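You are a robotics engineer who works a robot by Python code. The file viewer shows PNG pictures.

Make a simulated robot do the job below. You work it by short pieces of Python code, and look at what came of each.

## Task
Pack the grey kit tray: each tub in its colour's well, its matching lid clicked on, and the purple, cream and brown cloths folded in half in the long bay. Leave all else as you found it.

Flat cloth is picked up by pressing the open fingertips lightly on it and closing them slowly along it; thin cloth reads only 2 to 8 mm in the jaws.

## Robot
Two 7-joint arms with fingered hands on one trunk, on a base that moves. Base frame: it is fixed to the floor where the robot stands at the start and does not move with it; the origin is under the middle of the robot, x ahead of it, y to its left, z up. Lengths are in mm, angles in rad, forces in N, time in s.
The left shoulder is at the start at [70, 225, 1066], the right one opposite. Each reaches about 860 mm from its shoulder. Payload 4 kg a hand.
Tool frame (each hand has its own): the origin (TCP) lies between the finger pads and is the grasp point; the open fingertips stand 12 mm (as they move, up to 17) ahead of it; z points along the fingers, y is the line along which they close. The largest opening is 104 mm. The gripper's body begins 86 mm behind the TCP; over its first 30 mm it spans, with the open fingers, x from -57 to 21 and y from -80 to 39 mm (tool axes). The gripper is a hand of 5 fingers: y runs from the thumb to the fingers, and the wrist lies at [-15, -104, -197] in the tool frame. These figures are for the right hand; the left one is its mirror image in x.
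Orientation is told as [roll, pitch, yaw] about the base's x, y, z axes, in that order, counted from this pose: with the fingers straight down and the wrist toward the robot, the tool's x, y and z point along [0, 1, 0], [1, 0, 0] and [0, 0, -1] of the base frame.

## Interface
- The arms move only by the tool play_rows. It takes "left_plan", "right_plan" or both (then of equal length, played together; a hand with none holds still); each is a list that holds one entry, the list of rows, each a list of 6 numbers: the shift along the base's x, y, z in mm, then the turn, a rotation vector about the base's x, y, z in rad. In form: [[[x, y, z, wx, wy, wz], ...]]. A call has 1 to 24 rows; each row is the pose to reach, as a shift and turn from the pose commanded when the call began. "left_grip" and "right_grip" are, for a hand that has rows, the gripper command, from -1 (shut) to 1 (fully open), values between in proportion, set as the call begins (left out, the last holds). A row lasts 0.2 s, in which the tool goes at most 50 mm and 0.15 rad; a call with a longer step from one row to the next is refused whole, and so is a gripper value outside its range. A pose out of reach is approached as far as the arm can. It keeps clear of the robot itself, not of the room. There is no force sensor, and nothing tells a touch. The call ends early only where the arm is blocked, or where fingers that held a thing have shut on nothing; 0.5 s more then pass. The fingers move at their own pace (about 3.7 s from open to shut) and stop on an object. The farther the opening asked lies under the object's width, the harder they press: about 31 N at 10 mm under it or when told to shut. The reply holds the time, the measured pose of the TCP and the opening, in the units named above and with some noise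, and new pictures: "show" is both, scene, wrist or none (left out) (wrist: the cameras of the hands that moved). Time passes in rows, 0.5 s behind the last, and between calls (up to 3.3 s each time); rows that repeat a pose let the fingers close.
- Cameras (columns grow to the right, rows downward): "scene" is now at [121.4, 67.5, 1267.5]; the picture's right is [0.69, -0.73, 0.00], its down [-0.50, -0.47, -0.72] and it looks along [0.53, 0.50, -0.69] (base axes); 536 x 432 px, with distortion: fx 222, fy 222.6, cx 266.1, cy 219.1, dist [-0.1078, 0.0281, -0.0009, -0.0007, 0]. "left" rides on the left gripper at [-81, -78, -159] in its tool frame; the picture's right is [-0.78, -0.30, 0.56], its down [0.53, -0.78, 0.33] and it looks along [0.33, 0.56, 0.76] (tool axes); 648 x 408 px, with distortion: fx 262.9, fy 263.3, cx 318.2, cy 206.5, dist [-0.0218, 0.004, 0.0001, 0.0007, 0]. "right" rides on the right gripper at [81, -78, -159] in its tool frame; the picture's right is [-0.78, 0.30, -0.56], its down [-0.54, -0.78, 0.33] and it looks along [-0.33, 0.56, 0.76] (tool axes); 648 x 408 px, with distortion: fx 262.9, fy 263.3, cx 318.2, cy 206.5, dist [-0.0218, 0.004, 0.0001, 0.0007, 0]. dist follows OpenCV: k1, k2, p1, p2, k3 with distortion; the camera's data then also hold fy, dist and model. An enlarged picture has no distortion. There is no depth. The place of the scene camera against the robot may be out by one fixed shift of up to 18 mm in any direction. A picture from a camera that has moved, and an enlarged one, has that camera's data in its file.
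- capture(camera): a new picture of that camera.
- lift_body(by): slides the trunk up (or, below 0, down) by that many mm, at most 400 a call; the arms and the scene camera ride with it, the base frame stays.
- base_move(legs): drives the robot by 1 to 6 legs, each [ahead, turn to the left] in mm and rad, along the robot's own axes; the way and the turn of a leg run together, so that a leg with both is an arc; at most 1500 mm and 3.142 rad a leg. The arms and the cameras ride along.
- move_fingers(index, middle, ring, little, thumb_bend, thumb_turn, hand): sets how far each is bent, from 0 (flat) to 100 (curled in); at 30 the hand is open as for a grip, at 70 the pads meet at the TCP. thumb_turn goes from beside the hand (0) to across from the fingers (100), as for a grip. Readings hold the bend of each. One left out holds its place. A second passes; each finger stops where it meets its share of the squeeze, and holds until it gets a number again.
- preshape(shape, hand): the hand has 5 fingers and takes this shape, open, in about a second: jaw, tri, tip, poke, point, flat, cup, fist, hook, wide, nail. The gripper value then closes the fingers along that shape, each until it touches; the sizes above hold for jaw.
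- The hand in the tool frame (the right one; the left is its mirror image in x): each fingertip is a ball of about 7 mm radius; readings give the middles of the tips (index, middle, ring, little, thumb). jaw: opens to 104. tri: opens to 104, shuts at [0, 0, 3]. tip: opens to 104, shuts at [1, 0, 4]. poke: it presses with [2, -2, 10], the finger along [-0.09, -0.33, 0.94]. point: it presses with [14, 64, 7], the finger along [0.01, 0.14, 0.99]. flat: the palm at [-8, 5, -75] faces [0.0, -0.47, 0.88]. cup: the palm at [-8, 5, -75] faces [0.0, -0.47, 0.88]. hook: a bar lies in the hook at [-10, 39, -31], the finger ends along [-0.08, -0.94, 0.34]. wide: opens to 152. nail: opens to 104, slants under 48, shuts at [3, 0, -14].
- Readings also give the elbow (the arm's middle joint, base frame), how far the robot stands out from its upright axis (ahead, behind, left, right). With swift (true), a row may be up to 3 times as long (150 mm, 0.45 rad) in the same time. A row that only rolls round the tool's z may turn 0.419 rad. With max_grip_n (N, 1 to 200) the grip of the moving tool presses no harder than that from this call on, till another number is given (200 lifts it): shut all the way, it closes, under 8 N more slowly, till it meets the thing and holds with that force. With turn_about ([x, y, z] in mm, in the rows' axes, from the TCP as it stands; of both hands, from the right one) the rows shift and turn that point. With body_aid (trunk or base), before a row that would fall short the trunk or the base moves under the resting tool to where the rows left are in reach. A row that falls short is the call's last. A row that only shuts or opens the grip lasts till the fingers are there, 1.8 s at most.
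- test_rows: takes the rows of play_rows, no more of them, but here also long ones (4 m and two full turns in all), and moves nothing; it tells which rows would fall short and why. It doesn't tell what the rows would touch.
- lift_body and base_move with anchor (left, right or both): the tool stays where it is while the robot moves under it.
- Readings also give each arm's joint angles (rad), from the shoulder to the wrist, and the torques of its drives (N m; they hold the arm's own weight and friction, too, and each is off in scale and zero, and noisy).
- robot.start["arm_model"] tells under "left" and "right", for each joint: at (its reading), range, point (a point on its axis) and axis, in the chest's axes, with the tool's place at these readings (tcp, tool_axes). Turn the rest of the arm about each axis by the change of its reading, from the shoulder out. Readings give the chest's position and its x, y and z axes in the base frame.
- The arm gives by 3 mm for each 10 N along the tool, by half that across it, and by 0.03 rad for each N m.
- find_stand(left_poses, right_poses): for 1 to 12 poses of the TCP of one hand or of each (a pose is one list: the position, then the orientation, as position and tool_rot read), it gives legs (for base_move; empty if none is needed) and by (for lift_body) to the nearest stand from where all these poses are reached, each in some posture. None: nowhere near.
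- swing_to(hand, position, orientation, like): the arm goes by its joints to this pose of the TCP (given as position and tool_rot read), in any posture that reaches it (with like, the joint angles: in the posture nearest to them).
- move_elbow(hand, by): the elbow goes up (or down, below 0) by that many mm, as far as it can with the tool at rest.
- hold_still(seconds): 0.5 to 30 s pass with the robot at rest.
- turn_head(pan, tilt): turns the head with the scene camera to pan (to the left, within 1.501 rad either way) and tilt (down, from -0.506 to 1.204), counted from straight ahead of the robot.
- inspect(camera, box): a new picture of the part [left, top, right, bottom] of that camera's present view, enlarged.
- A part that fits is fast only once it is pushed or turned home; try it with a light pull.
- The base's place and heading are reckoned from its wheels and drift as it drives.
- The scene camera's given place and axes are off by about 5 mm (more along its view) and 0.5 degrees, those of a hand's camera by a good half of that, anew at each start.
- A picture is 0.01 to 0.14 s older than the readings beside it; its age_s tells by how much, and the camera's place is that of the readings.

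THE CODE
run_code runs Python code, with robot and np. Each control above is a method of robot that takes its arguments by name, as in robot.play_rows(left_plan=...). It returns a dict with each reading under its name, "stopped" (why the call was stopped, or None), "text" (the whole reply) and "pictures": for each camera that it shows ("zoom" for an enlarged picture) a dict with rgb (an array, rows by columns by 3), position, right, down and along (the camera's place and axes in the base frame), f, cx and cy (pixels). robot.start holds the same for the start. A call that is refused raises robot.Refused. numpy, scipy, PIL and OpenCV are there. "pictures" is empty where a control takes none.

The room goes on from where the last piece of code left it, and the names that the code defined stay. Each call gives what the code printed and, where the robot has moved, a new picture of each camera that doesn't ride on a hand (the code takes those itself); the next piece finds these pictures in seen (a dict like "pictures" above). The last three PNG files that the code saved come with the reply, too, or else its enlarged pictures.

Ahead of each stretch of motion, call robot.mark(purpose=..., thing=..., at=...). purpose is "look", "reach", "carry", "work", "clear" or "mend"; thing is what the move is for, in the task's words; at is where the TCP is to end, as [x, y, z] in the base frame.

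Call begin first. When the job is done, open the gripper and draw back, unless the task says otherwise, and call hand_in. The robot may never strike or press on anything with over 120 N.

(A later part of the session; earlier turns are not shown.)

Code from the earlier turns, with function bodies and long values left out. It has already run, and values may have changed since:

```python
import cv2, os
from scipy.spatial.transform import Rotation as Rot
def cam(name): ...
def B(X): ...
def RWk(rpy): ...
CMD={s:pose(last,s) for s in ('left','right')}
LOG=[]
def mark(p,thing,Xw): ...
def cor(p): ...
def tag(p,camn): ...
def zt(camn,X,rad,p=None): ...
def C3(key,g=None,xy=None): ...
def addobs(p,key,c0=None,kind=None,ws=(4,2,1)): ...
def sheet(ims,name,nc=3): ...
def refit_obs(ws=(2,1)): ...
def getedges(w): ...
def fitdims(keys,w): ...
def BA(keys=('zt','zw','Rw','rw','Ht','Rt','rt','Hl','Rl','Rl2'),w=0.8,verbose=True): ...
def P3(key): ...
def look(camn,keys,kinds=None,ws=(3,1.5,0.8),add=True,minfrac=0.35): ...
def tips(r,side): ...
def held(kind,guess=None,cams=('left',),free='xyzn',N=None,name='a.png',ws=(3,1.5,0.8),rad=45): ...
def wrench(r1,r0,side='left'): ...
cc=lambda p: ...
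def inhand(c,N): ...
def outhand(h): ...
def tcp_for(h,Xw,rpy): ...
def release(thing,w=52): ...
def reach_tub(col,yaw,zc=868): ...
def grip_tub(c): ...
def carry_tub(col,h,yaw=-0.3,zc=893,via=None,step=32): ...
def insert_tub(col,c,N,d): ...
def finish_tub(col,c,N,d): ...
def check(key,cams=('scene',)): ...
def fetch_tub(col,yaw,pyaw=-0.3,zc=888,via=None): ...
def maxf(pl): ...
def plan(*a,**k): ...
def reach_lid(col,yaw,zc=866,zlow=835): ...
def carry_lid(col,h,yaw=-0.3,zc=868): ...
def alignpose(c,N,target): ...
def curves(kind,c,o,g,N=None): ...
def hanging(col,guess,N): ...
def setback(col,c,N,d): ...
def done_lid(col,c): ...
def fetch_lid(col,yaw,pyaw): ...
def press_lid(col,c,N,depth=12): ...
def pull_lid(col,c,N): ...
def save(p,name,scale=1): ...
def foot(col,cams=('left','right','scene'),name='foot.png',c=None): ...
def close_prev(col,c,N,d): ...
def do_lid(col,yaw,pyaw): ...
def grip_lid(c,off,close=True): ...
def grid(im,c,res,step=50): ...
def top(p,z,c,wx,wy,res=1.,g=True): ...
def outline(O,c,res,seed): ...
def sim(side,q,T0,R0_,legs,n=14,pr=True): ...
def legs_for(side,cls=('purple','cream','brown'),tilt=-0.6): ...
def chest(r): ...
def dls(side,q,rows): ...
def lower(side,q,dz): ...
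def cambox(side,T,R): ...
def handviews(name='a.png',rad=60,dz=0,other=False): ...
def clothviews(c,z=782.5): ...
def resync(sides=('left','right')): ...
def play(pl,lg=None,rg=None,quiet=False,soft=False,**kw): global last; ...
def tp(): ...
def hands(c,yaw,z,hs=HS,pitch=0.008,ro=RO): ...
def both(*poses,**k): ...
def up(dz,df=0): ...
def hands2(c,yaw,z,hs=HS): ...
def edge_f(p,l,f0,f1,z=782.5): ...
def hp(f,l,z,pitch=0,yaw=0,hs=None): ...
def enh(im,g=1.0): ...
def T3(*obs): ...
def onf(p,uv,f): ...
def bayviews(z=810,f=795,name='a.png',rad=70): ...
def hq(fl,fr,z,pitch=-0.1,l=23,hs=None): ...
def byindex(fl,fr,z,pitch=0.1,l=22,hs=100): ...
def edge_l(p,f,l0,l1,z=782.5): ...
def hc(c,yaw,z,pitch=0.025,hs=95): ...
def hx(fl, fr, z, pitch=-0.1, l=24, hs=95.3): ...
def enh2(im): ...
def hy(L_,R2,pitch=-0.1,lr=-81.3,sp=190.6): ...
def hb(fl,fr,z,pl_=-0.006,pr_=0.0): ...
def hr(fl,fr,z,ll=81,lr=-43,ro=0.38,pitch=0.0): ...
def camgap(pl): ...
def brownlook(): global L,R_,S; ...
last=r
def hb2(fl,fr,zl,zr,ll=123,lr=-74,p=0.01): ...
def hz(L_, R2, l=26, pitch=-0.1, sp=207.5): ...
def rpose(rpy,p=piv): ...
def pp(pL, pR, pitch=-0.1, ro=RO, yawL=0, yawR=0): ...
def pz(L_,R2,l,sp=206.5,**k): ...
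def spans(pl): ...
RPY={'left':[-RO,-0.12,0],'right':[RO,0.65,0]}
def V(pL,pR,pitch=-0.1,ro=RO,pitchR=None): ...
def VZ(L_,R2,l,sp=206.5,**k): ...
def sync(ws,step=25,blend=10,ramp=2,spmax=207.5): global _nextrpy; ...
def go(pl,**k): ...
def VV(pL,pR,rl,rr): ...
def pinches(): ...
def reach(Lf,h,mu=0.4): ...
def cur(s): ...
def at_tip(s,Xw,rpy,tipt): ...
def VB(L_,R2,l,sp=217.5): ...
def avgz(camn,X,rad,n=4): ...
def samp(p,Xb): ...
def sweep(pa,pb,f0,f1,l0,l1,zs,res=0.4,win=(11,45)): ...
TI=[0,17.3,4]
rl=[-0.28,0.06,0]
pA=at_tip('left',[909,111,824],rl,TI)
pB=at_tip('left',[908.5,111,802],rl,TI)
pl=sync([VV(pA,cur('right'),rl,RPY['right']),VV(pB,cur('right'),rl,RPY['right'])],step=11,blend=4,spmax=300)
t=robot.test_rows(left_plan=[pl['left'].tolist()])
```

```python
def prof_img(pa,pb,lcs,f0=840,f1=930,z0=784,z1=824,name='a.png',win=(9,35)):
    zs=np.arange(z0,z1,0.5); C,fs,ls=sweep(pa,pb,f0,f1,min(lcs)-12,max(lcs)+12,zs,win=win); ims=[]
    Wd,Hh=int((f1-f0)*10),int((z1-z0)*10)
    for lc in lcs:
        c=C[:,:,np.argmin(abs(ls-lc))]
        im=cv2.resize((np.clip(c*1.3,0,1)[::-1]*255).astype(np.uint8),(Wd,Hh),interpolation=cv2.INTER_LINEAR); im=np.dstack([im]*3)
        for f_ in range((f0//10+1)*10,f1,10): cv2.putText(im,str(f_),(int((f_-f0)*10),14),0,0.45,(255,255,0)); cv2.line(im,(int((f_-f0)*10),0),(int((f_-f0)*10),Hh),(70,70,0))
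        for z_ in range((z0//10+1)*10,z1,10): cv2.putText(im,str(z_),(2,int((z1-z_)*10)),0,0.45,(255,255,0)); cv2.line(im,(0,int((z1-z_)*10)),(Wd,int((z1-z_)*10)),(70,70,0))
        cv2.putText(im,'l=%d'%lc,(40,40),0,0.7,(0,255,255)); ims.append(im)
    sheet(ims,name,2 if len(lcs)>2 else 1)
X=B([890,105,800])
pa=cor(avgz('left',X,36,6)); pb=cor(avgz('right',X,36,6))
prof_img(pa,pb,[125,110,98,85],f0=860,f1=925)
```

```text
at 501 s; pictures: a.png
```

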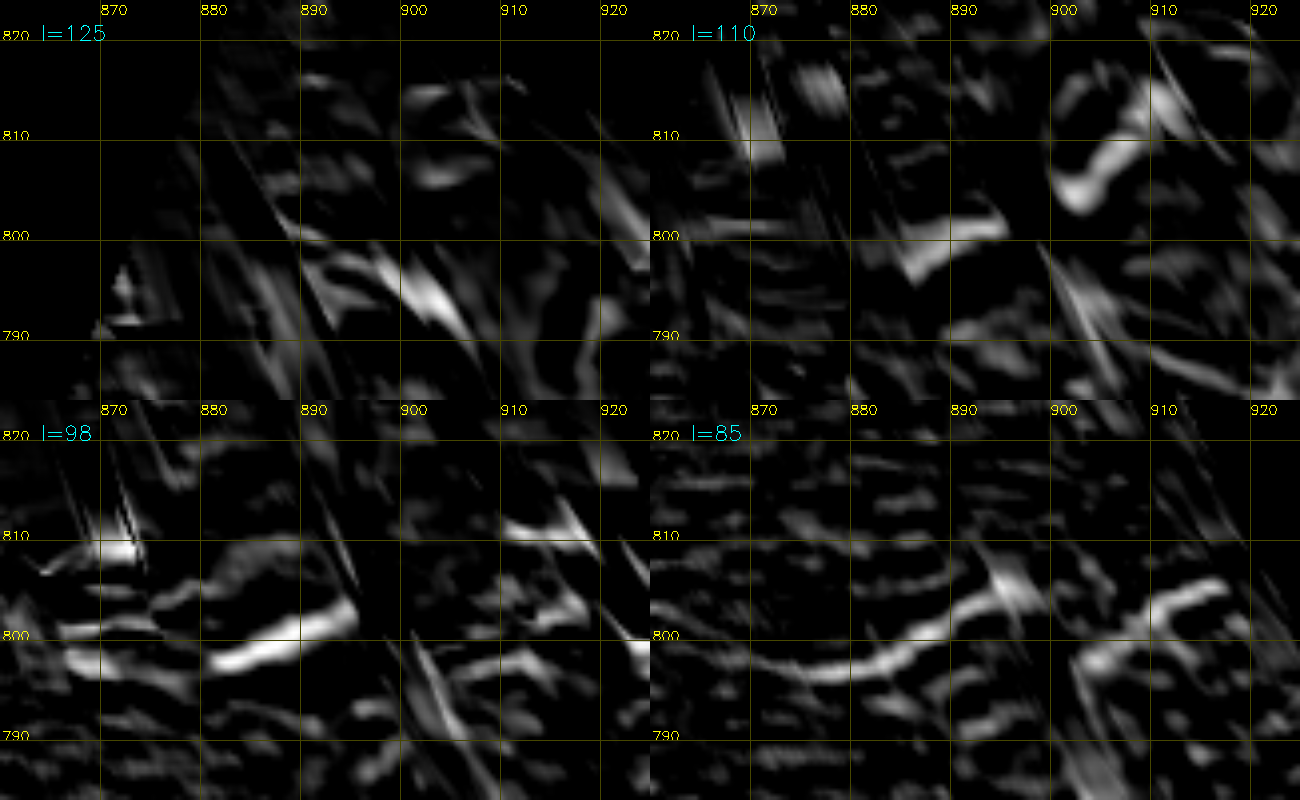

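```python
p0=cur('left'); cR=cur('right')
pl=sync([VV(p0+[-3.5,0,-0.8],cR,rl,RPY['right']),VV(p0+[-8.5,0,5.5],cR,rl,RPY['right']),VV(p0+[-13.5,0,8.5],cR,rl,RPY['right'])],step=3.5,blend=0.75,spmax=300)
print(len(pl['left']))
mark('reach','brown cloth',p0+[-13.5,0,8.5])
go({'left':pl['left']}); tp()
X=B([888,108,808])
Q3=[zt('left',X,32),zt('right',X,32),zt('scene',X,40)]
sheet([enh(p['rgb']) for p in Q3],'c.png',3)
pa=cor(avgz('left',X,36,6)); pb=cor(avgz('right',X,36,6))
prof_img(pa,pb,[122,110,98,85],f0=860,f1=925)
```

```text
7
left at [877.9 112.6 815.2] err [-0.1  0.5 -0.2] [-0.003 -0.001 -0.001] w 17.8 elbow [ 590.  421. 1048.] t 502.5
  left index/thumb [[893.7, 110.8, 810.6], [859.5, 111.8, 812.7]] [62. 64.]
  right index/thumb [[884.5, -97.1, 818.3], [874.5, -99.3, 817.8]] [69. 70.]
at 503 s; pictures: scene, c.png, a.png
```

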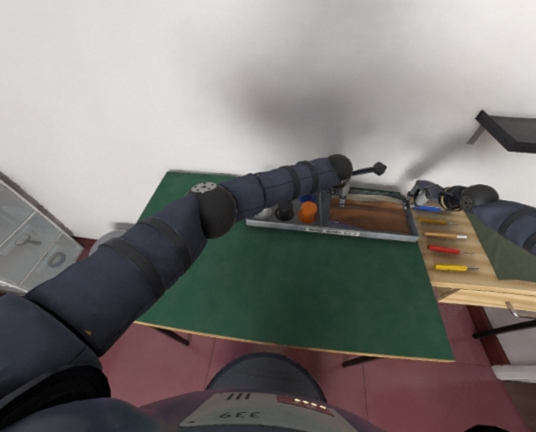

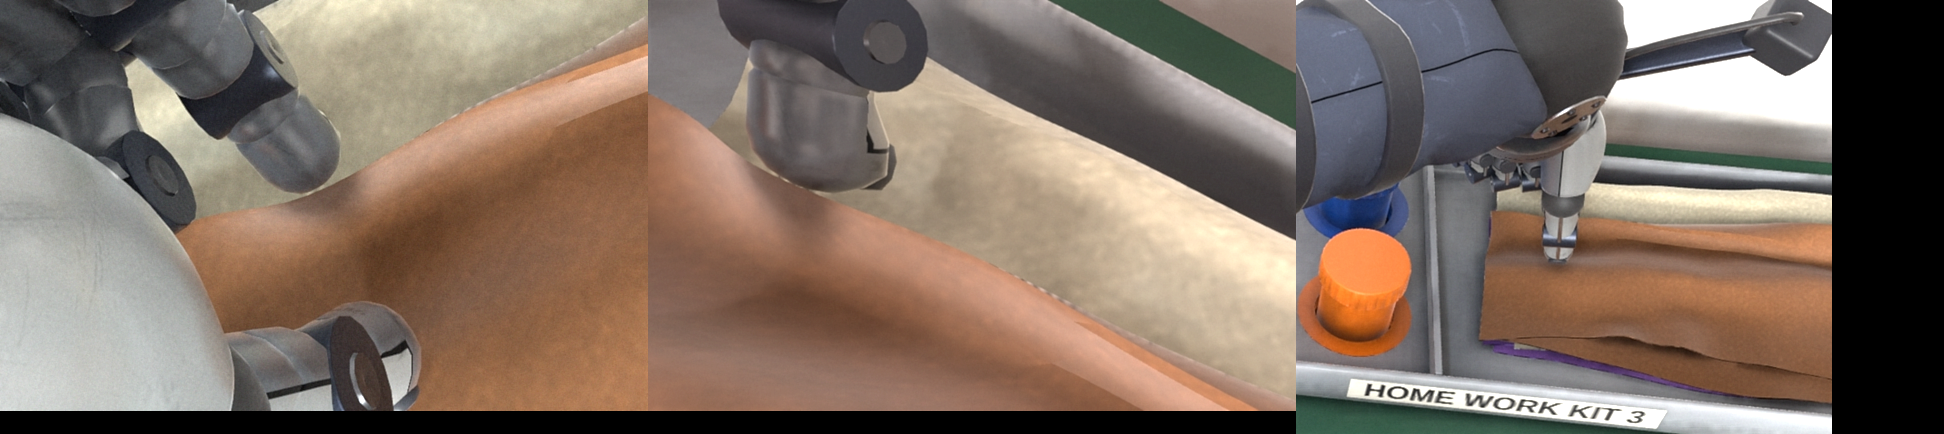

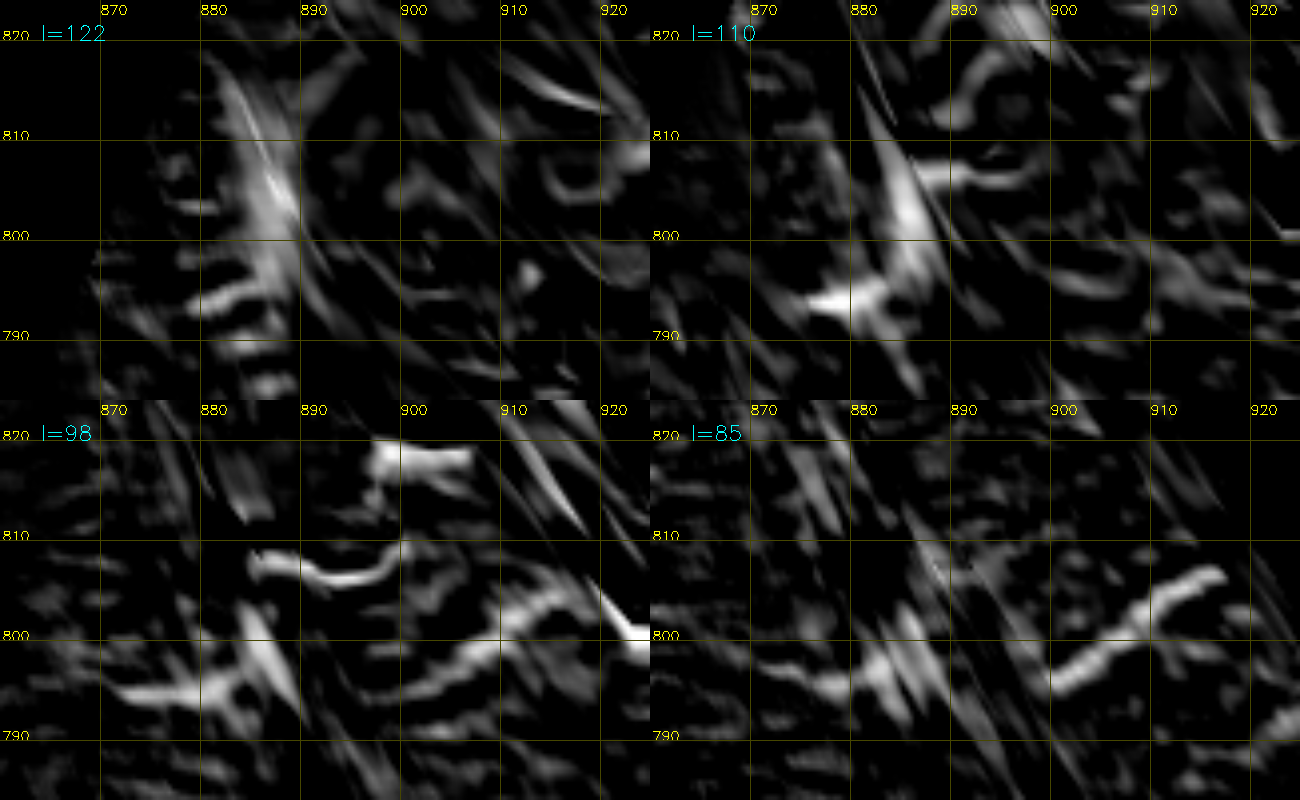

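```python
p0=cur('left')
pl=sync([VV(p0+[3,0,-7.8],cR,rl,RPY['right'])],step=4,blend=0.75,ramp=1,spmax=300)
mark('reach','brown cloth',p0+[5,0,-8])
go({'left':pl['left']},lg=13); tp()
X=B([884,108,804])
Q3=[zt('left',X,28),zt('right',X,28),zt('scene',X,40)]
sheet([enh(p['rgb']) for p in Q3],'c.png',3)
pa=cor(avgz('left',X,36,6)); pb=cor(avgz('right',X,36,6))
prof_img(pa,pb,[122,110,98,85],f0=860,f1=925)
```

```text
left at [881.  112.  806.9] err [ 0.  -0.1 -0.7] [-0.003  0.001 -0.001] w 10.6 elbow [ 587.  414. 1046.] t 503.8
  left index/thumb [[896.2, 110.3, 801.5], [864.8, 111.3, 804.6]] [62. 66.]
  right index/thumb [[884.6, -97.2, 818.3], [874.6, -99.3, 817.8]] [69. 70.]
at 504 s; pictures: scene, c.png, a.png
```

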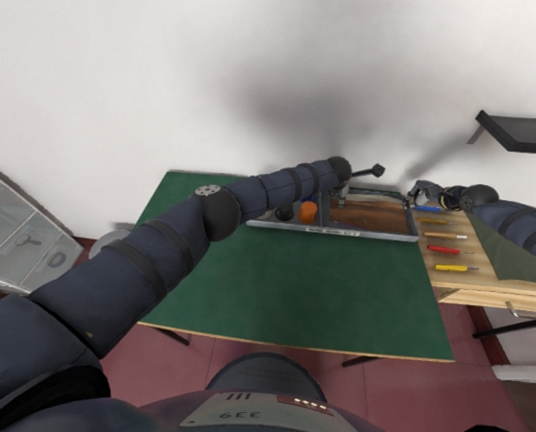

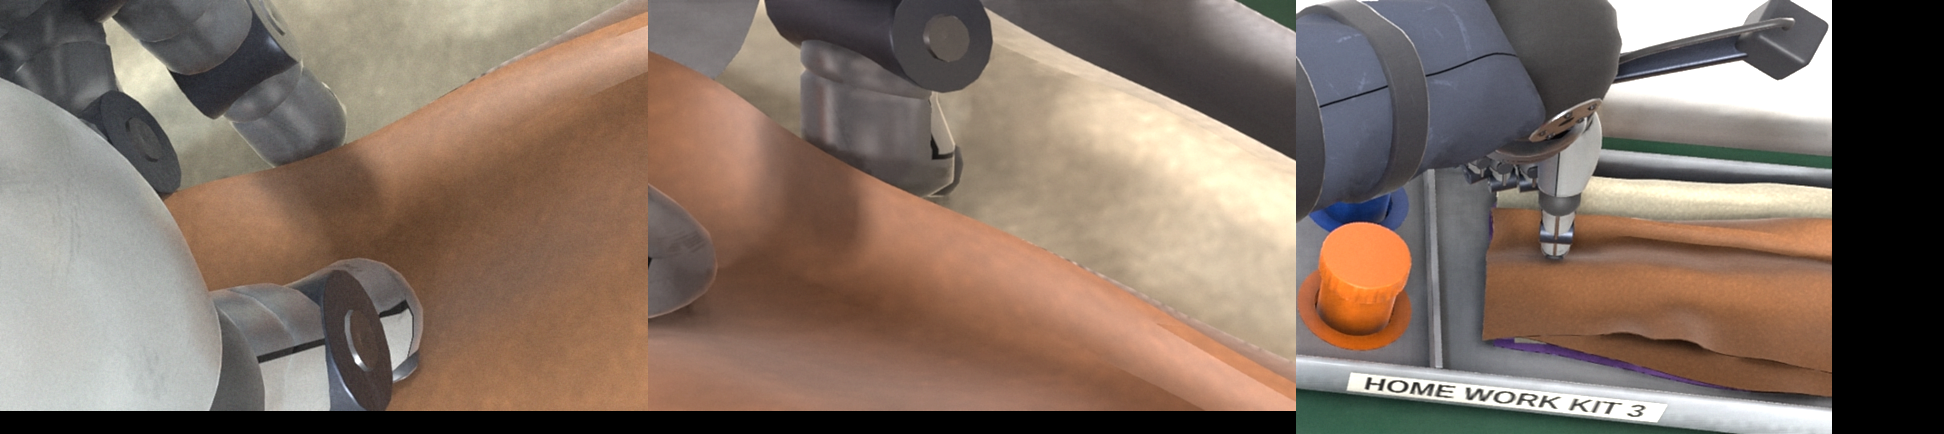

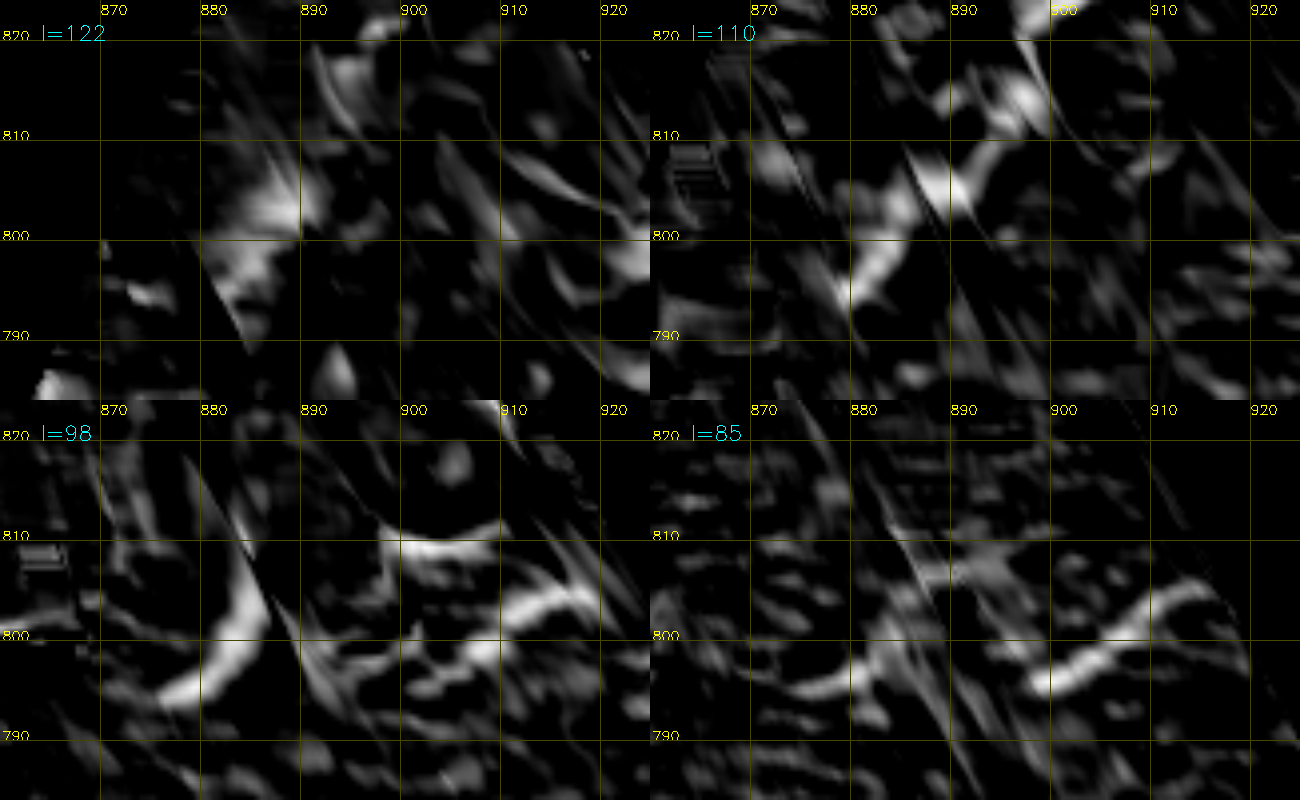

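```python
d=B([2.0,0,0.8])-B([0,0,0])
rows=np.array([np.r_[d*k,0,0,0] for k in (0.6,1,1,1,1)])
play({'left':rows},lg=0,soft=True,max_grip_n=20); tp()
ft=np.array(last['left_fingertips']); print(ft[[0,4]])
p0=cur('left')
pl=sync([VV(p0+[-1,0,25],cR,[-0.25,0,0],RPY['right'])],step=8,blend=2,spmax=300)
mark('mend','brown cloth',p0+[-1,0,25])
go({'left':pl['left']}); tp()
X=B([886,108,815])
Q3=[zt('left',X,50),zt('right',X,50),zt('scene',X,60)]
sheet([enh(p['rgb']) for p in Q3],'c.png',3)
```

```text
left at [883.7 112.5 807.2] err [ 0.7  0.4 -1.2] [-0.003 -0.001 -0.001] w 0.0 elbow [ 587.  412. 1047.] t 505.3
  left index/thumb [[889.3, 109.5, 802.0], [877.3, 112.2, 803.6]] [67. 70.]
  right index/thumb [[884.5, -97.1, 818.4], [874.5, -99.3, 817.9]] [69. 70.]
[[-1.5  5.9  5.5]
 [ 0.8 -6.1  3.9]]
left at [881.3 111.7 822.4] err [ -0.6  -0.4 -10.9] [-0.012  0.024 -0.003] w 0.0 elbow [ 592.  420. 1056.] t 506.8
STOPPED stopped in row 5 (left hand): the arm was blocked; the commanded pose is now the measured one
  left index/thumb [[872.8, 107.8, 825.2], [884.4, 118.0, 819.7]] [74. 70.]
  right index/thumb [[884.6, -96.9, 818.1], [874.0, -100.0, 816.9]] [70. 70.]
at 508 s; pictures: scene, c.png
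```

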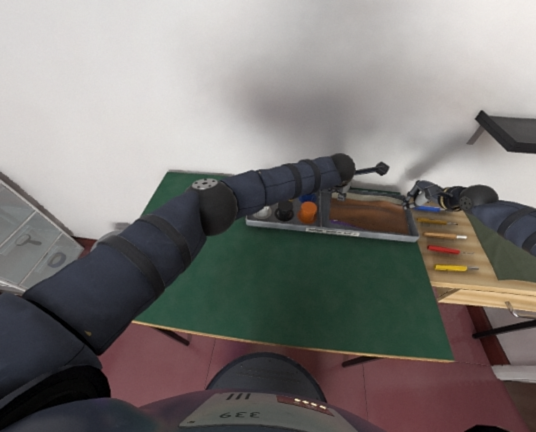

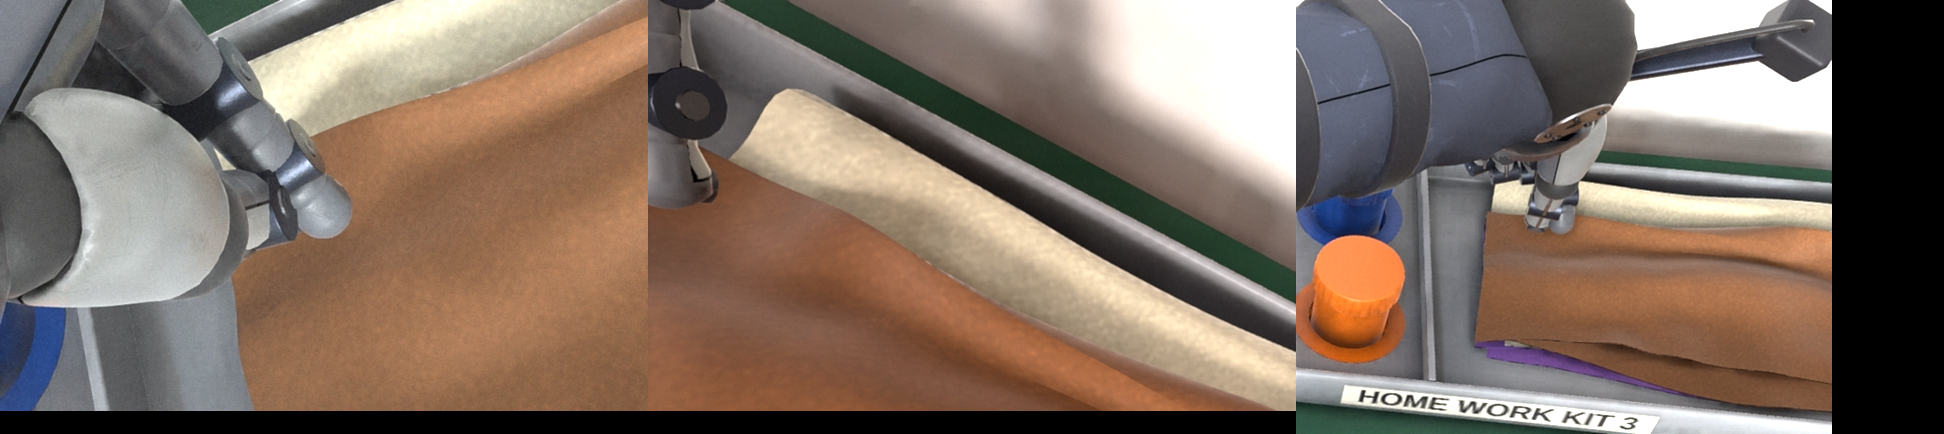

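```python
print(last['text'])
L=tag(cam('left'),'left'); R_=tag(cam('right'),'right'); S=zt('scene',B([850,120,810]),260)
sheet([L['rgb'],R_['rgb'],S['rgb']],'a.png',3)
sheet([enh(top(p,792,(850,25),320,220,0.5)) for p in (L,R_,S)],'b.png',3)
Q=[zt('scene',B([870,200,830]),70),zt('left',B([870,200,830]),80)]
sheet([enh(p['rgb']) for p in Q],'c.png',2)
```

```text
time_s: 506.8
left_position: [778.5, 427.9, 822.4]
left_tool_rot: [-0.262, 0.024, 0.373]
left_gripper_width: 0.0
left_shape: tip
left_bend: [74.0, 100.0, 100.0, 100.0, 70.0, 100.0]
left_fingertips: [[-4.5, -8.5, -1.5], [9.3, 0.4, -59.7], [24.6, -5.0, -66.2], [37.3, -5.6, -70.0], [6.8, 3.1, 0.9]]
left_joint angles: [1.262, -0.22, -1.496, 0.75, 0.794, -0.935, 1.237]
left_joint torques: [23.63, -2.31, 6.29, 1.9, -0.35, 0.43, -0.05]
left_elbow: [396.0, 608.0, 1056.0]
right_position: [855.6, 231.1, 821.4]
right_tool_rot: [0.204, -0.155, 0.375]
right_gripper_width: 0.0
right_shape: tip
right_bend: [70.0, 100.0, 100.0, 100.0, 70.0, 100.0]
right_fingertips: [[1.9, 3.4, 4.3], [-8.2, -1.9, -58.2], [-25.0, -5.1, -65.9], [-37.4, -6.6, -70.5], [-1.0, -7.3, 3.3]]
right_joint angles: [1.138, 1.066, -1.422, 1.339, -1.826, 0.478, -2.726]
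right_joint torques: [15.96, 3.07, 8.92, 2.62, -0.16, -0.72, -0.2]
right_elbow: [505.0, -36.0, 1080.0]
left joints allow a turn about the tool's z of: [0.698, -0.175]
trunk travel left (down, up): [-646.0, 294.0]
robot x, y, heading: [102.8, 343.4, 0.388]
stands out: [700.0, 270.0, 310.0, 570.0]
chest position: [101.1, 344.1, 1151.1]
chest axes: [[0.9265, 0.3763, -0.0002], [-0.3763, 0.9265, 0.0003], [0.0003, -0.0002, 1.0]]
head pan, tilt: [0.119, 0.901]
stopped in row 5 (left hand): the arm was blocked; the commanded pose is now the measured one
at 510 s; pictures: a.png, b.png, c.png
```

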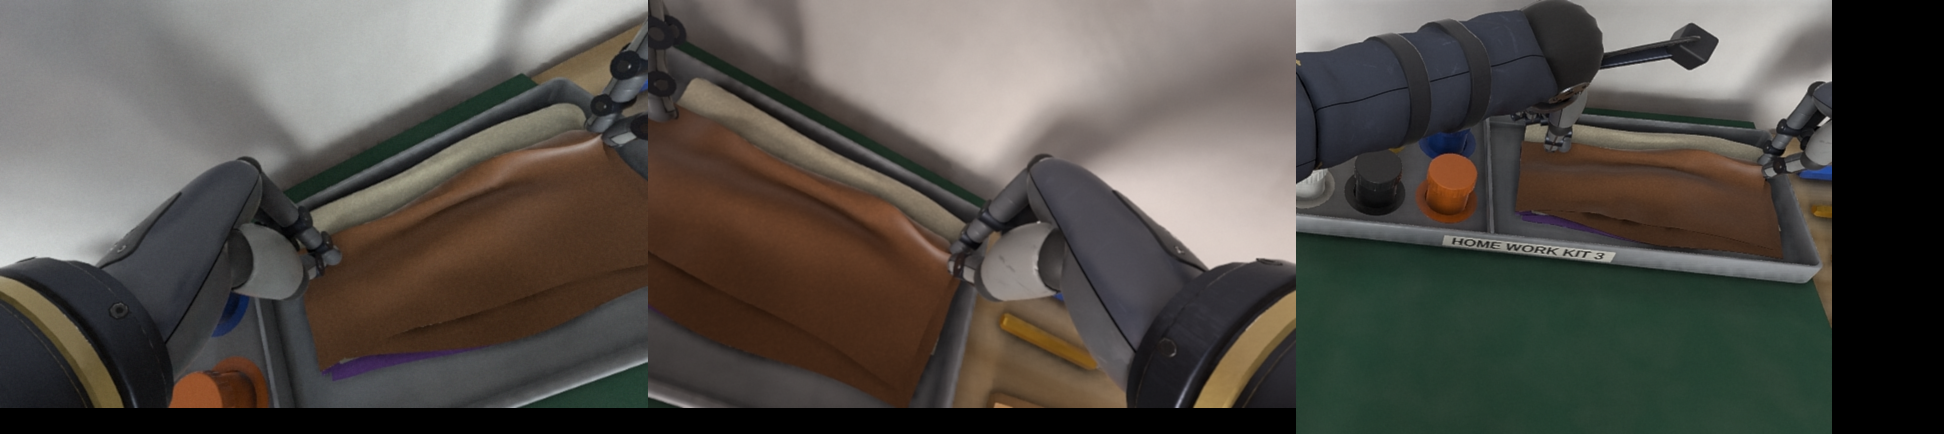

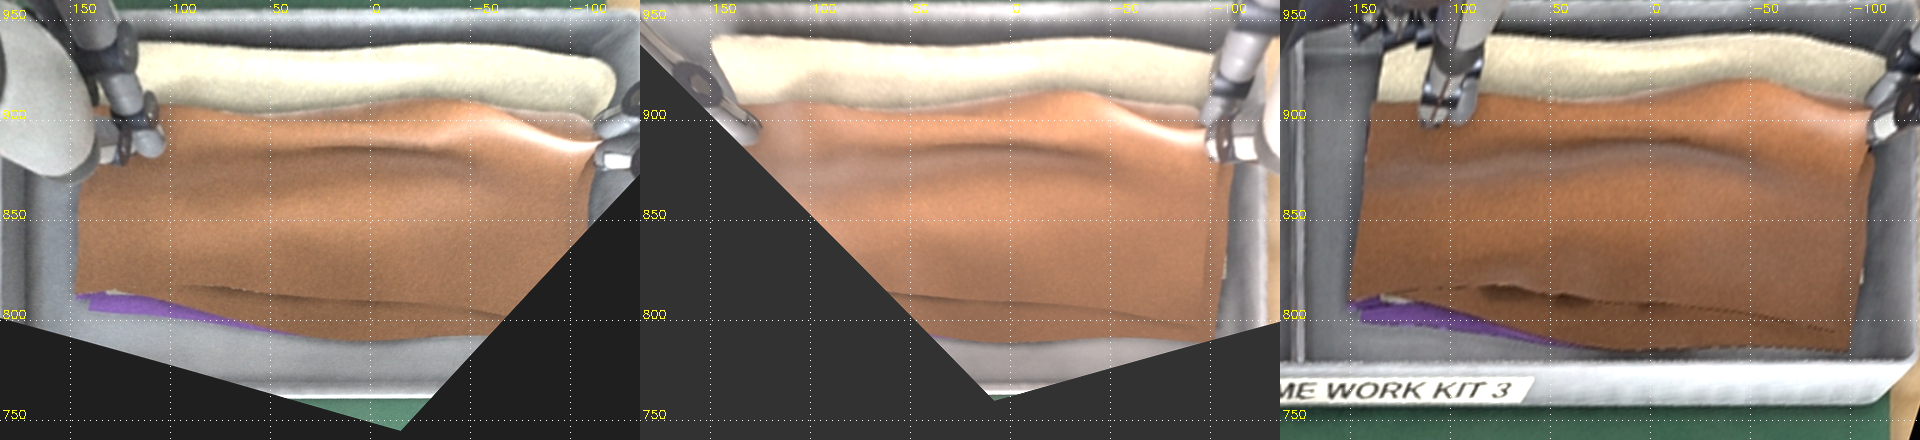

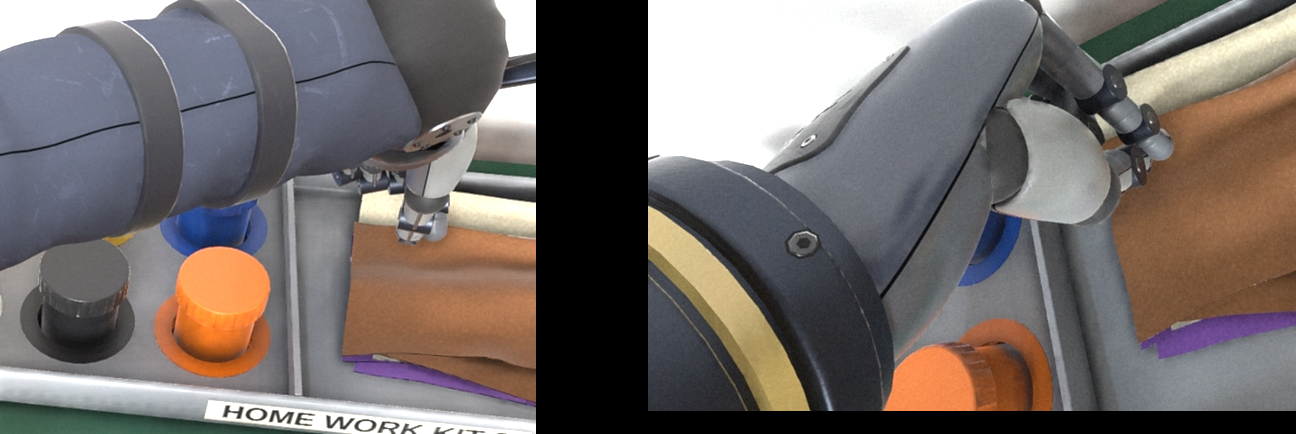

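```python
RPY['left']=[-0.262,0.024,-0.003]
print(Rot.from_matrix(RWk(RPY['left'])@CMD['left'][1].T).as_rotvec().round(3),cur('left'))
cR=cur('right')
for nm,ws in (('up',[VV(cur('left')+[0,0,12],cR,[-0.25,0,0],RPY['right'])]),
              ('down',[VV([893,108,805],cR,[-0.28,0.06,0],RPY['right'])]),
              ('fwd',[VV([900,115,850],cR,[-0.25,-0.1,0],RPY['right']),VV([926,115,824],cR,[-0.25,-0.2,0],RPY['right'])]),
              ('fwd2',[VV([900,115,850],cR,[-0.2,-0.1,0],RPY['right']),VV([926,115,824],cR,[-0.2,-0.1,0],RPY['right'])])):
    pl=sync(ws,step=12,blend=3,spmax=300); t=robot.test_rows(left_plan=[pl['left'].tolist()]); print(nm,maxf(pl),t['text'][:230].split('\nleft fingertips')[0])
for r in LOG[-6:]: print(r['time_s'],r['left_joint angles'],r['left_joint torques'],r.get('chest position'))
```

```text
[0.    0.    0.001] [883.859 109.946 821.046]
up 946.8306252675827 every row is in reach
down 957.0744832800232 every row is in reach
fwd 981.3572538520307 every row is in reach
fwd2 985.0411802381933 every row is in reach
498.6 [1.311, -0.131, -1.539, 0.986, 0.648, -1.042, 1.389] [23.46, -2.09, 7.54, 1.12, -0.4, 0.3, -0.1] [101.1, 344.2, 1150.2]
500.8 [1.236, -0.279, -1.44, 0.583, 0.841, -0.873, 1.119] [22.77, -2.4, 4.72, 2.36, -0.36, 0.42, 0.07] [101.1, 344.2, 1150.2]
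502.5 [1.237, -0.218, -1.45, 0.74, 0.799, -0.937, 1.208] [23.74, -2.68, 6.07, 2.18, -0.33, 0.41, -0.04] [101.1, 344.2, 1150.2]
503.8 [1.227, -0.239, -1.449, 0.688, 0.803, -0.909, 1.182] [23.11, -3.1, 5.53, 2.08, -0.36, 0.46, 0.03] [101.1, 344.2, 1150.2]
505.3 [1.229, -0.246, -1.445, 0.668, 0.808, -0.902, 1.171] [23.63, -2.9, 5.46, 2.92, -0.32, 0.36, 0.08] [101.1, 344.2, 1150.2]
506.8 [1.262, -0.22, -1.496, 0.75, 0.794, -0.935, 1.237] [23.63, -2.31, 6.29, 1.9, -0.35, 0.43, -0.05] [101.1, 344.1, 1151.1]
at 510 s; pictures: scene
```

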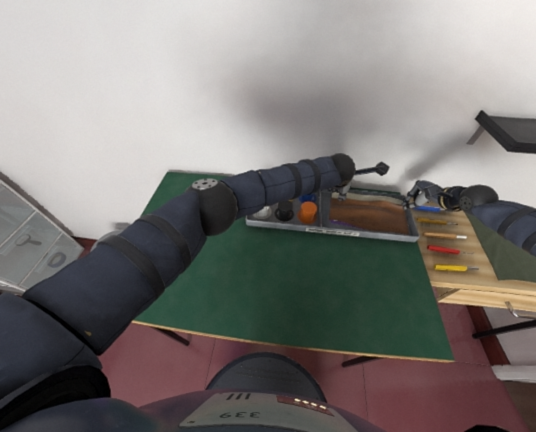

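```python
for i,r in enumerate(LOG):
    cr=[s for s in ('left','right') if s+'_fingertips' in r and r[s+'_fingertips'][0][1]<r[s+'_fingertips'][4][1]]
    if r.get('stopped') or cr: print(i,r['time_s'],cr,r.get('stopped'),r.get('chest position'))
print([ (r['time_s'],r['chest position'][2]) for r in LOG[-40:] if 'chest position' in r])
```

```text
82 206.8 [] stopped in row 1 (left hand): the held thing left the tool; the commanded pose is now the measured one [100.6, 344.3, 1150.8]
93 225.3 ['left'] None [100.3, 344.1, 1150.9]
101 239.6 [] stopped in row 1 (left hand): the held thing left the tool; the commanded pose is now the measured one [100.8, 344.5, 1151.1]
137 354.9 ['right'] None [100.7, 343.7, 1151.4]
138 358.1 ['right'] None [101.1, 344.2, 1151.5]
146 370.8 ['right'] None [101.0, 344.1, 1151.4]
201 506.8 ['left'] stopped in row 5 (left hand): the arm was blocked; the commanded pose is now the measured one [101.1, 344.1, 1151.1]
[(399.3, 1151.6), (402.9, 1151.5), (406.4, 1151.1), (411.5, 1151.2), (416.9, 1150.8), (421.5, 1151.2), (431.3, 1151.2), (433.5, 1151.8), (434.9, 1151.6), (437.7, 1150.5), (440.8, 1150.8), (443.6, 1150.7), (446.0, 1150.6), (449.2, 1151.5), (451.4, 1151.5), (454.2, 1151.5), (457.0, 1151.0), (461.1, 1150.7), (463.8, 1150.5), (465.6, 1150.5), (467.1, 1149.9), (468.9, 1149.9), (470.5, 1149.9), (472.1, 1149.9), (473.6, 1149.9), (475.3, 1149.9), (477.1, 1149.9), (479.7, 1151.8), (483.6, 1151.1), (486.6, 1151.1), (488.0, 1151.2), (490.2, 1150.7), (492.2, 1150.2), (495.7, 1151.9), (498.6, 1150.2), (500.8, 1150.2), (502.5, 1150.2), (503.8, 1150.2), (505.3, 1150.2), (506.8, 1151.1)]
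at 510 s; pictures: none, as the robot has not moved
```

```python
pl=sync([VV([895,104,824],cR,[-0.28,0.06,0],RPY['right'])],step=6,blend=1,spmax=300)
mark('mend','brown cloth',[895,104,824])
go({'left':pl['left']},lg=22); tp()
X=B([890,95,800])
pa=cor(avgz('left',X,42,6)); pb=cor(avgz('right',X,42,6))
prof_img(pa,pb,[120,102,85,65],f0=865,f1=930)
Q3=[zt('left',X,50),zt('right',X,50),zt('scene',X,60)]
sheet([enh(p['rgb']) for p in Q3],'c.png',3)
```

```text
left at [892.  105.6 826. ] err [-0.5 -0.1  0.6] [-0.001 -0.002 -0.004] w 20.8 elbow [ 587.  398. 1062.] t 511.7
  left index/thumb [[910.5, 103.8, 822.1], [873.2, 105.3, 824.2]] [61. 62.]
  right index/thumb [[884.5, -96.5, 818.1], [875.2, -99.6, 817.5]] [70. 70.]
at 512 s; pictures: scene, a.png, c.png
```

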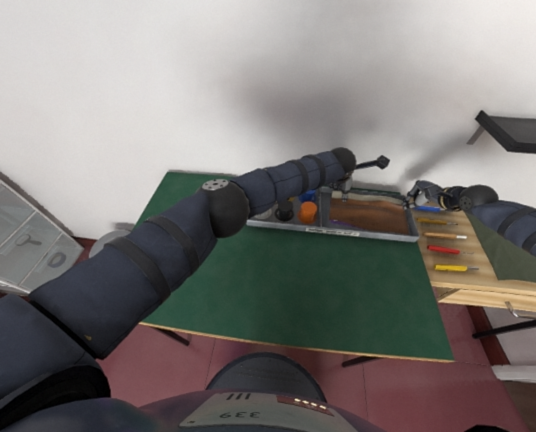

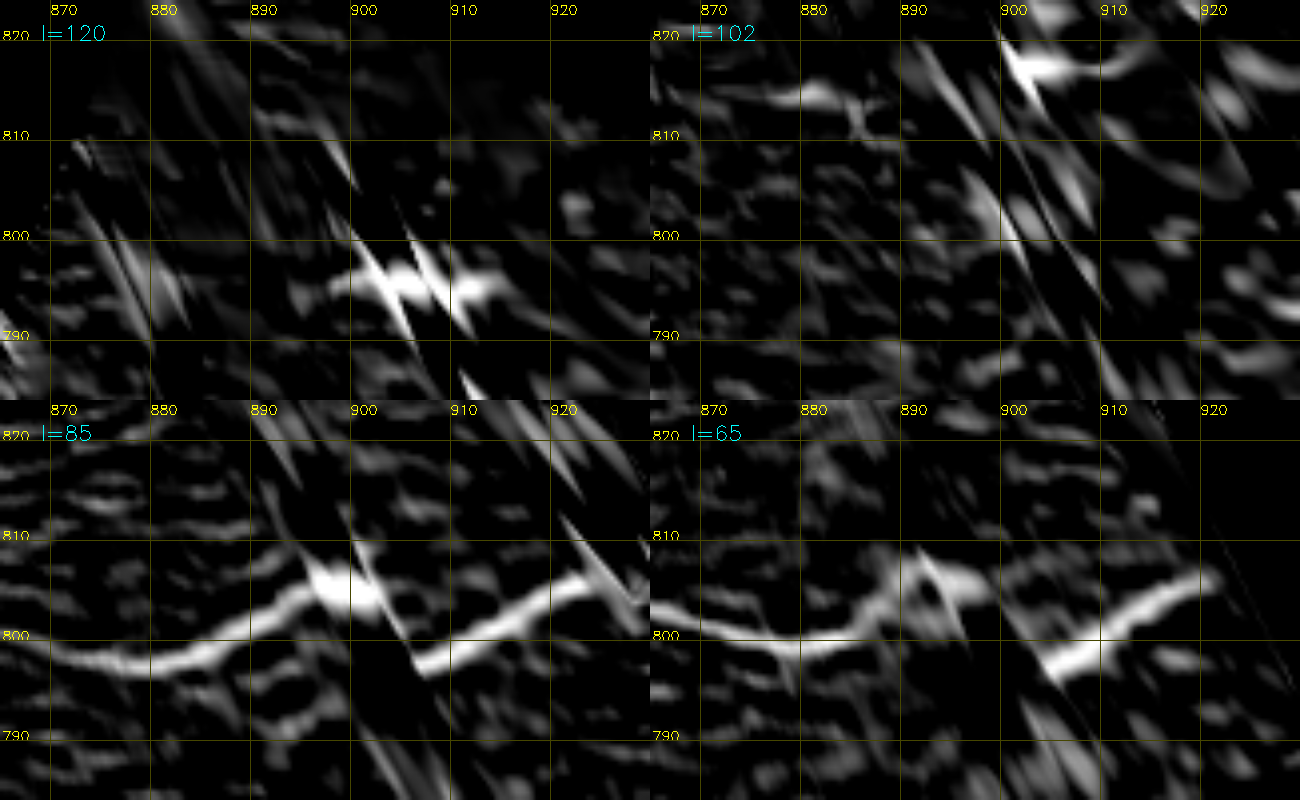

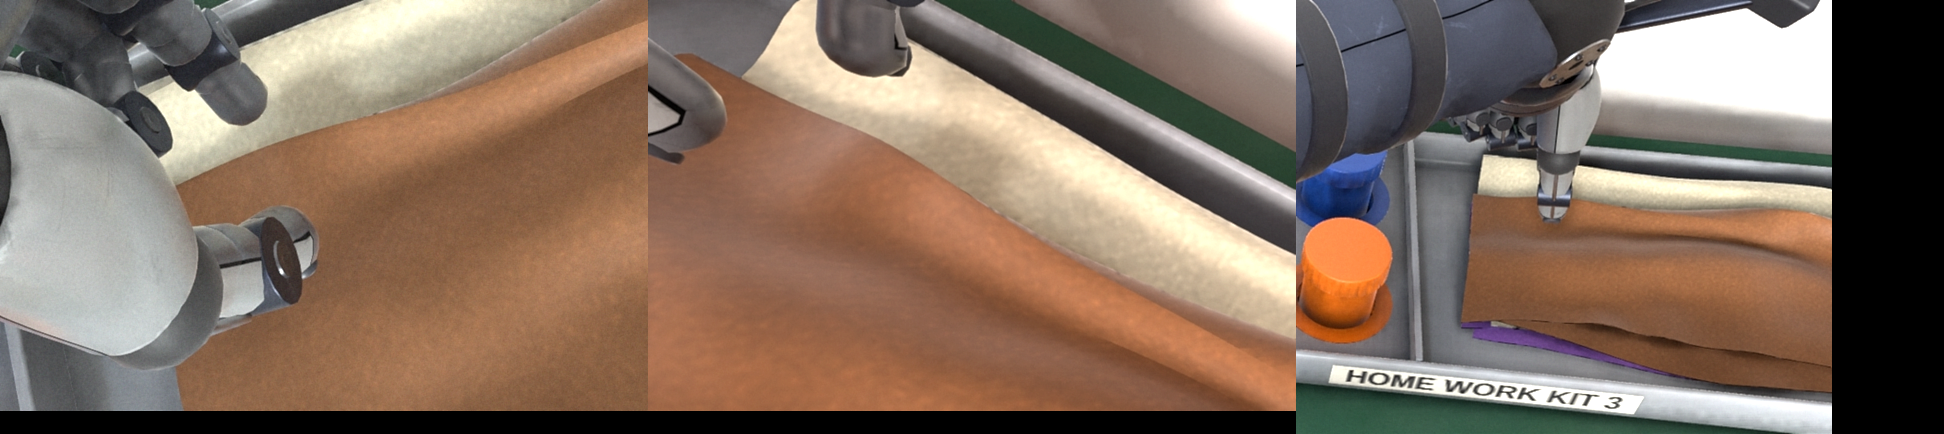

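```python
rl=[-0.36,0.06,0]; TI=[0,18,4.3]
pts=[[912.5,86,818],[912,86,805],[908,86,804.3],[902.5,86,807.5],[896.5,86,808.8]]
ws=[VV(at_tip('left',p,rl,TI),cR,rl,RPY['right']) for p in pts]
pl=sync(ws,step=5,blend=0.75,spmax=300)
t=robot.test_rows(left_plan=[pl['left'].tolist()]); print(len(pl['left']),t['text'][:200].split('\nleft fing')[0],maxf(pl),camgap(pl))
if t['text'].startswith('every row') and maxf(pl)<990 and camgap(pl).min()>20:
    mark('reach','brown cloth',ws[-1][:3])
    go({'left':pl['left']}); tp()
    X=B([888,85,806])
    Q3=[zt('left',X,32),zt('right',X,32),zt('scene',X,40)]
    sheet([enh(p['rgb']) for p in Q3],'c.png',3)
    pa=cor(avgz('left',X,36,6)); pb=cor(avgz('right',X,36,6))
    prof_img(pa,pb,[100,86,75,62],f0=860,f1=925)
```

```text
12 every row is in reach 961.1846949897298 [57. 57. 56. 56. 56. 55. 55. 55. 55. 55. 55. 55.]
left at [878.5  87.7 814.5] err [-0.3  0.1  0.6] [-0.001 -0.004 -0.001] w 19.8 elbow [ 585.  404. 1047.] t 514.5
  left index/thumb [[896.4, 86.0, 809.8], [859.6, 87.0, 812.7]] [61. 62.]
  right index/thumb [[884.5, -96.6, 818.0], [875.2, -99.7, 817.4]] [70. 70.]
at 514 s; pictures: scene, c.png, a.png
```

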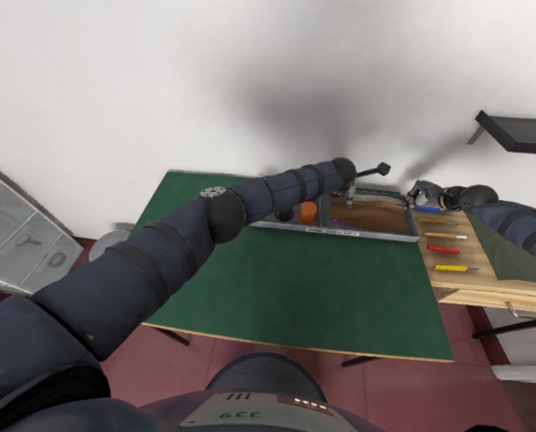

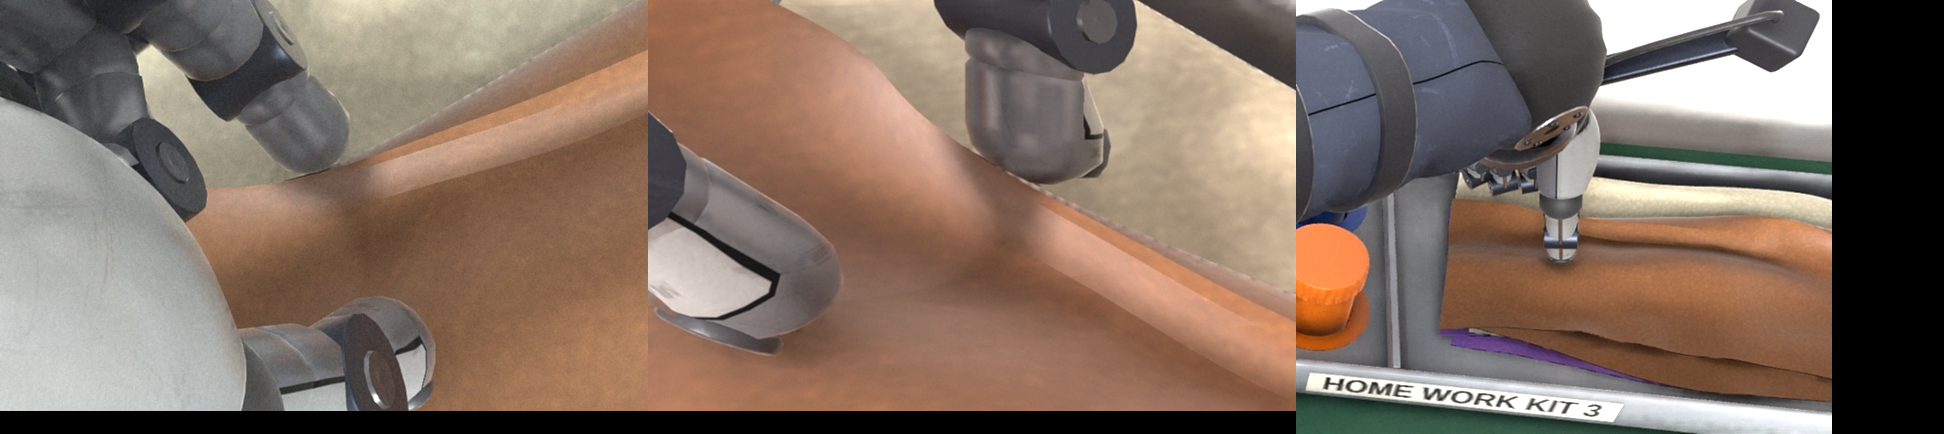

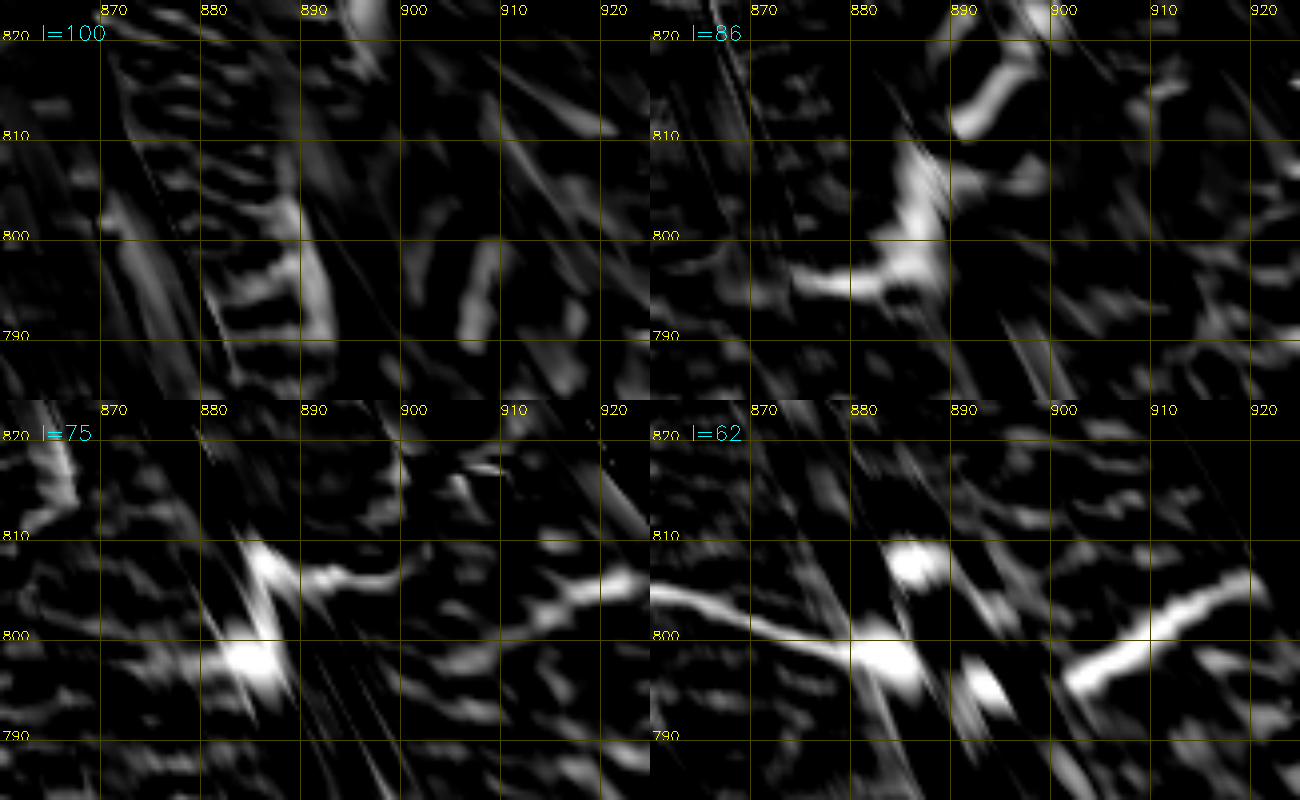

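```python
p0=cur('left')
pl=sync([VV(p0+[3.5,0,-5.3],cR,rl,RPY['right'])],step=4,blend=0.75,ramp=1,spmax=300)
mark('reach','brown cloth',p0+[6.5,0,-5.3])
go({'left':pl['left']},lg=13); tp()
d=B([3.0,0,0])-B([0,0,0])
rows=np.array([np.r_[d*k,0,0,0] for k in (0.6,1,1,1,1)])
play({'left':rows},lg=0,soft=True,max_grip_n=9); tp()
print(np.array(last['left_fingertips'])[[0,4]],last['left_joint torques'])
X=B([886,86,806])
Q3=[zt('left',X,30),zt('right',X,30),zt('scene',X,40)]
sheet([enh(p['rgb']) for p in Q3],'c.png',3)
```

```text
left at [882.   87.9 808.4] err [-0.3  0.4 -0.2] [-0.001 -0.002 -0.001] w 11.2 elbow [ 581.  398. 1046.] t 515.3
  left index/thumb [[896.1, 86.3, 803.5], [867.5, 87.1, 807.0]] [63. 65.]
  right index/thumb [[884.5, -96.6, 818.1], [875.2, -99.7, 817.5]] [70. 70.]
left at [885.1  87.5 809. ] err [-0.2  0.   0.4] [-0.001 -0.004 -0.001] w 0.0 elbow [ 580.  393. 1047.] t 516.8
  left index/thumb [[888.7, 83.1, 806.0], [879.3, 88.7, 806.0]] [70. 70.]
  right index/thumb [[884.5, -96.6, 818.1], [875.2, -99.7, 817.5]] [70. 70.]
[[-3.1  3.8  4.2]
 [ 2.3 -5.6  2.7]] [22.76, -2.95, 4.79, 2.06, -0.25, 0.45, -0.12]
at 518 s; pictures: scene, c.png
```

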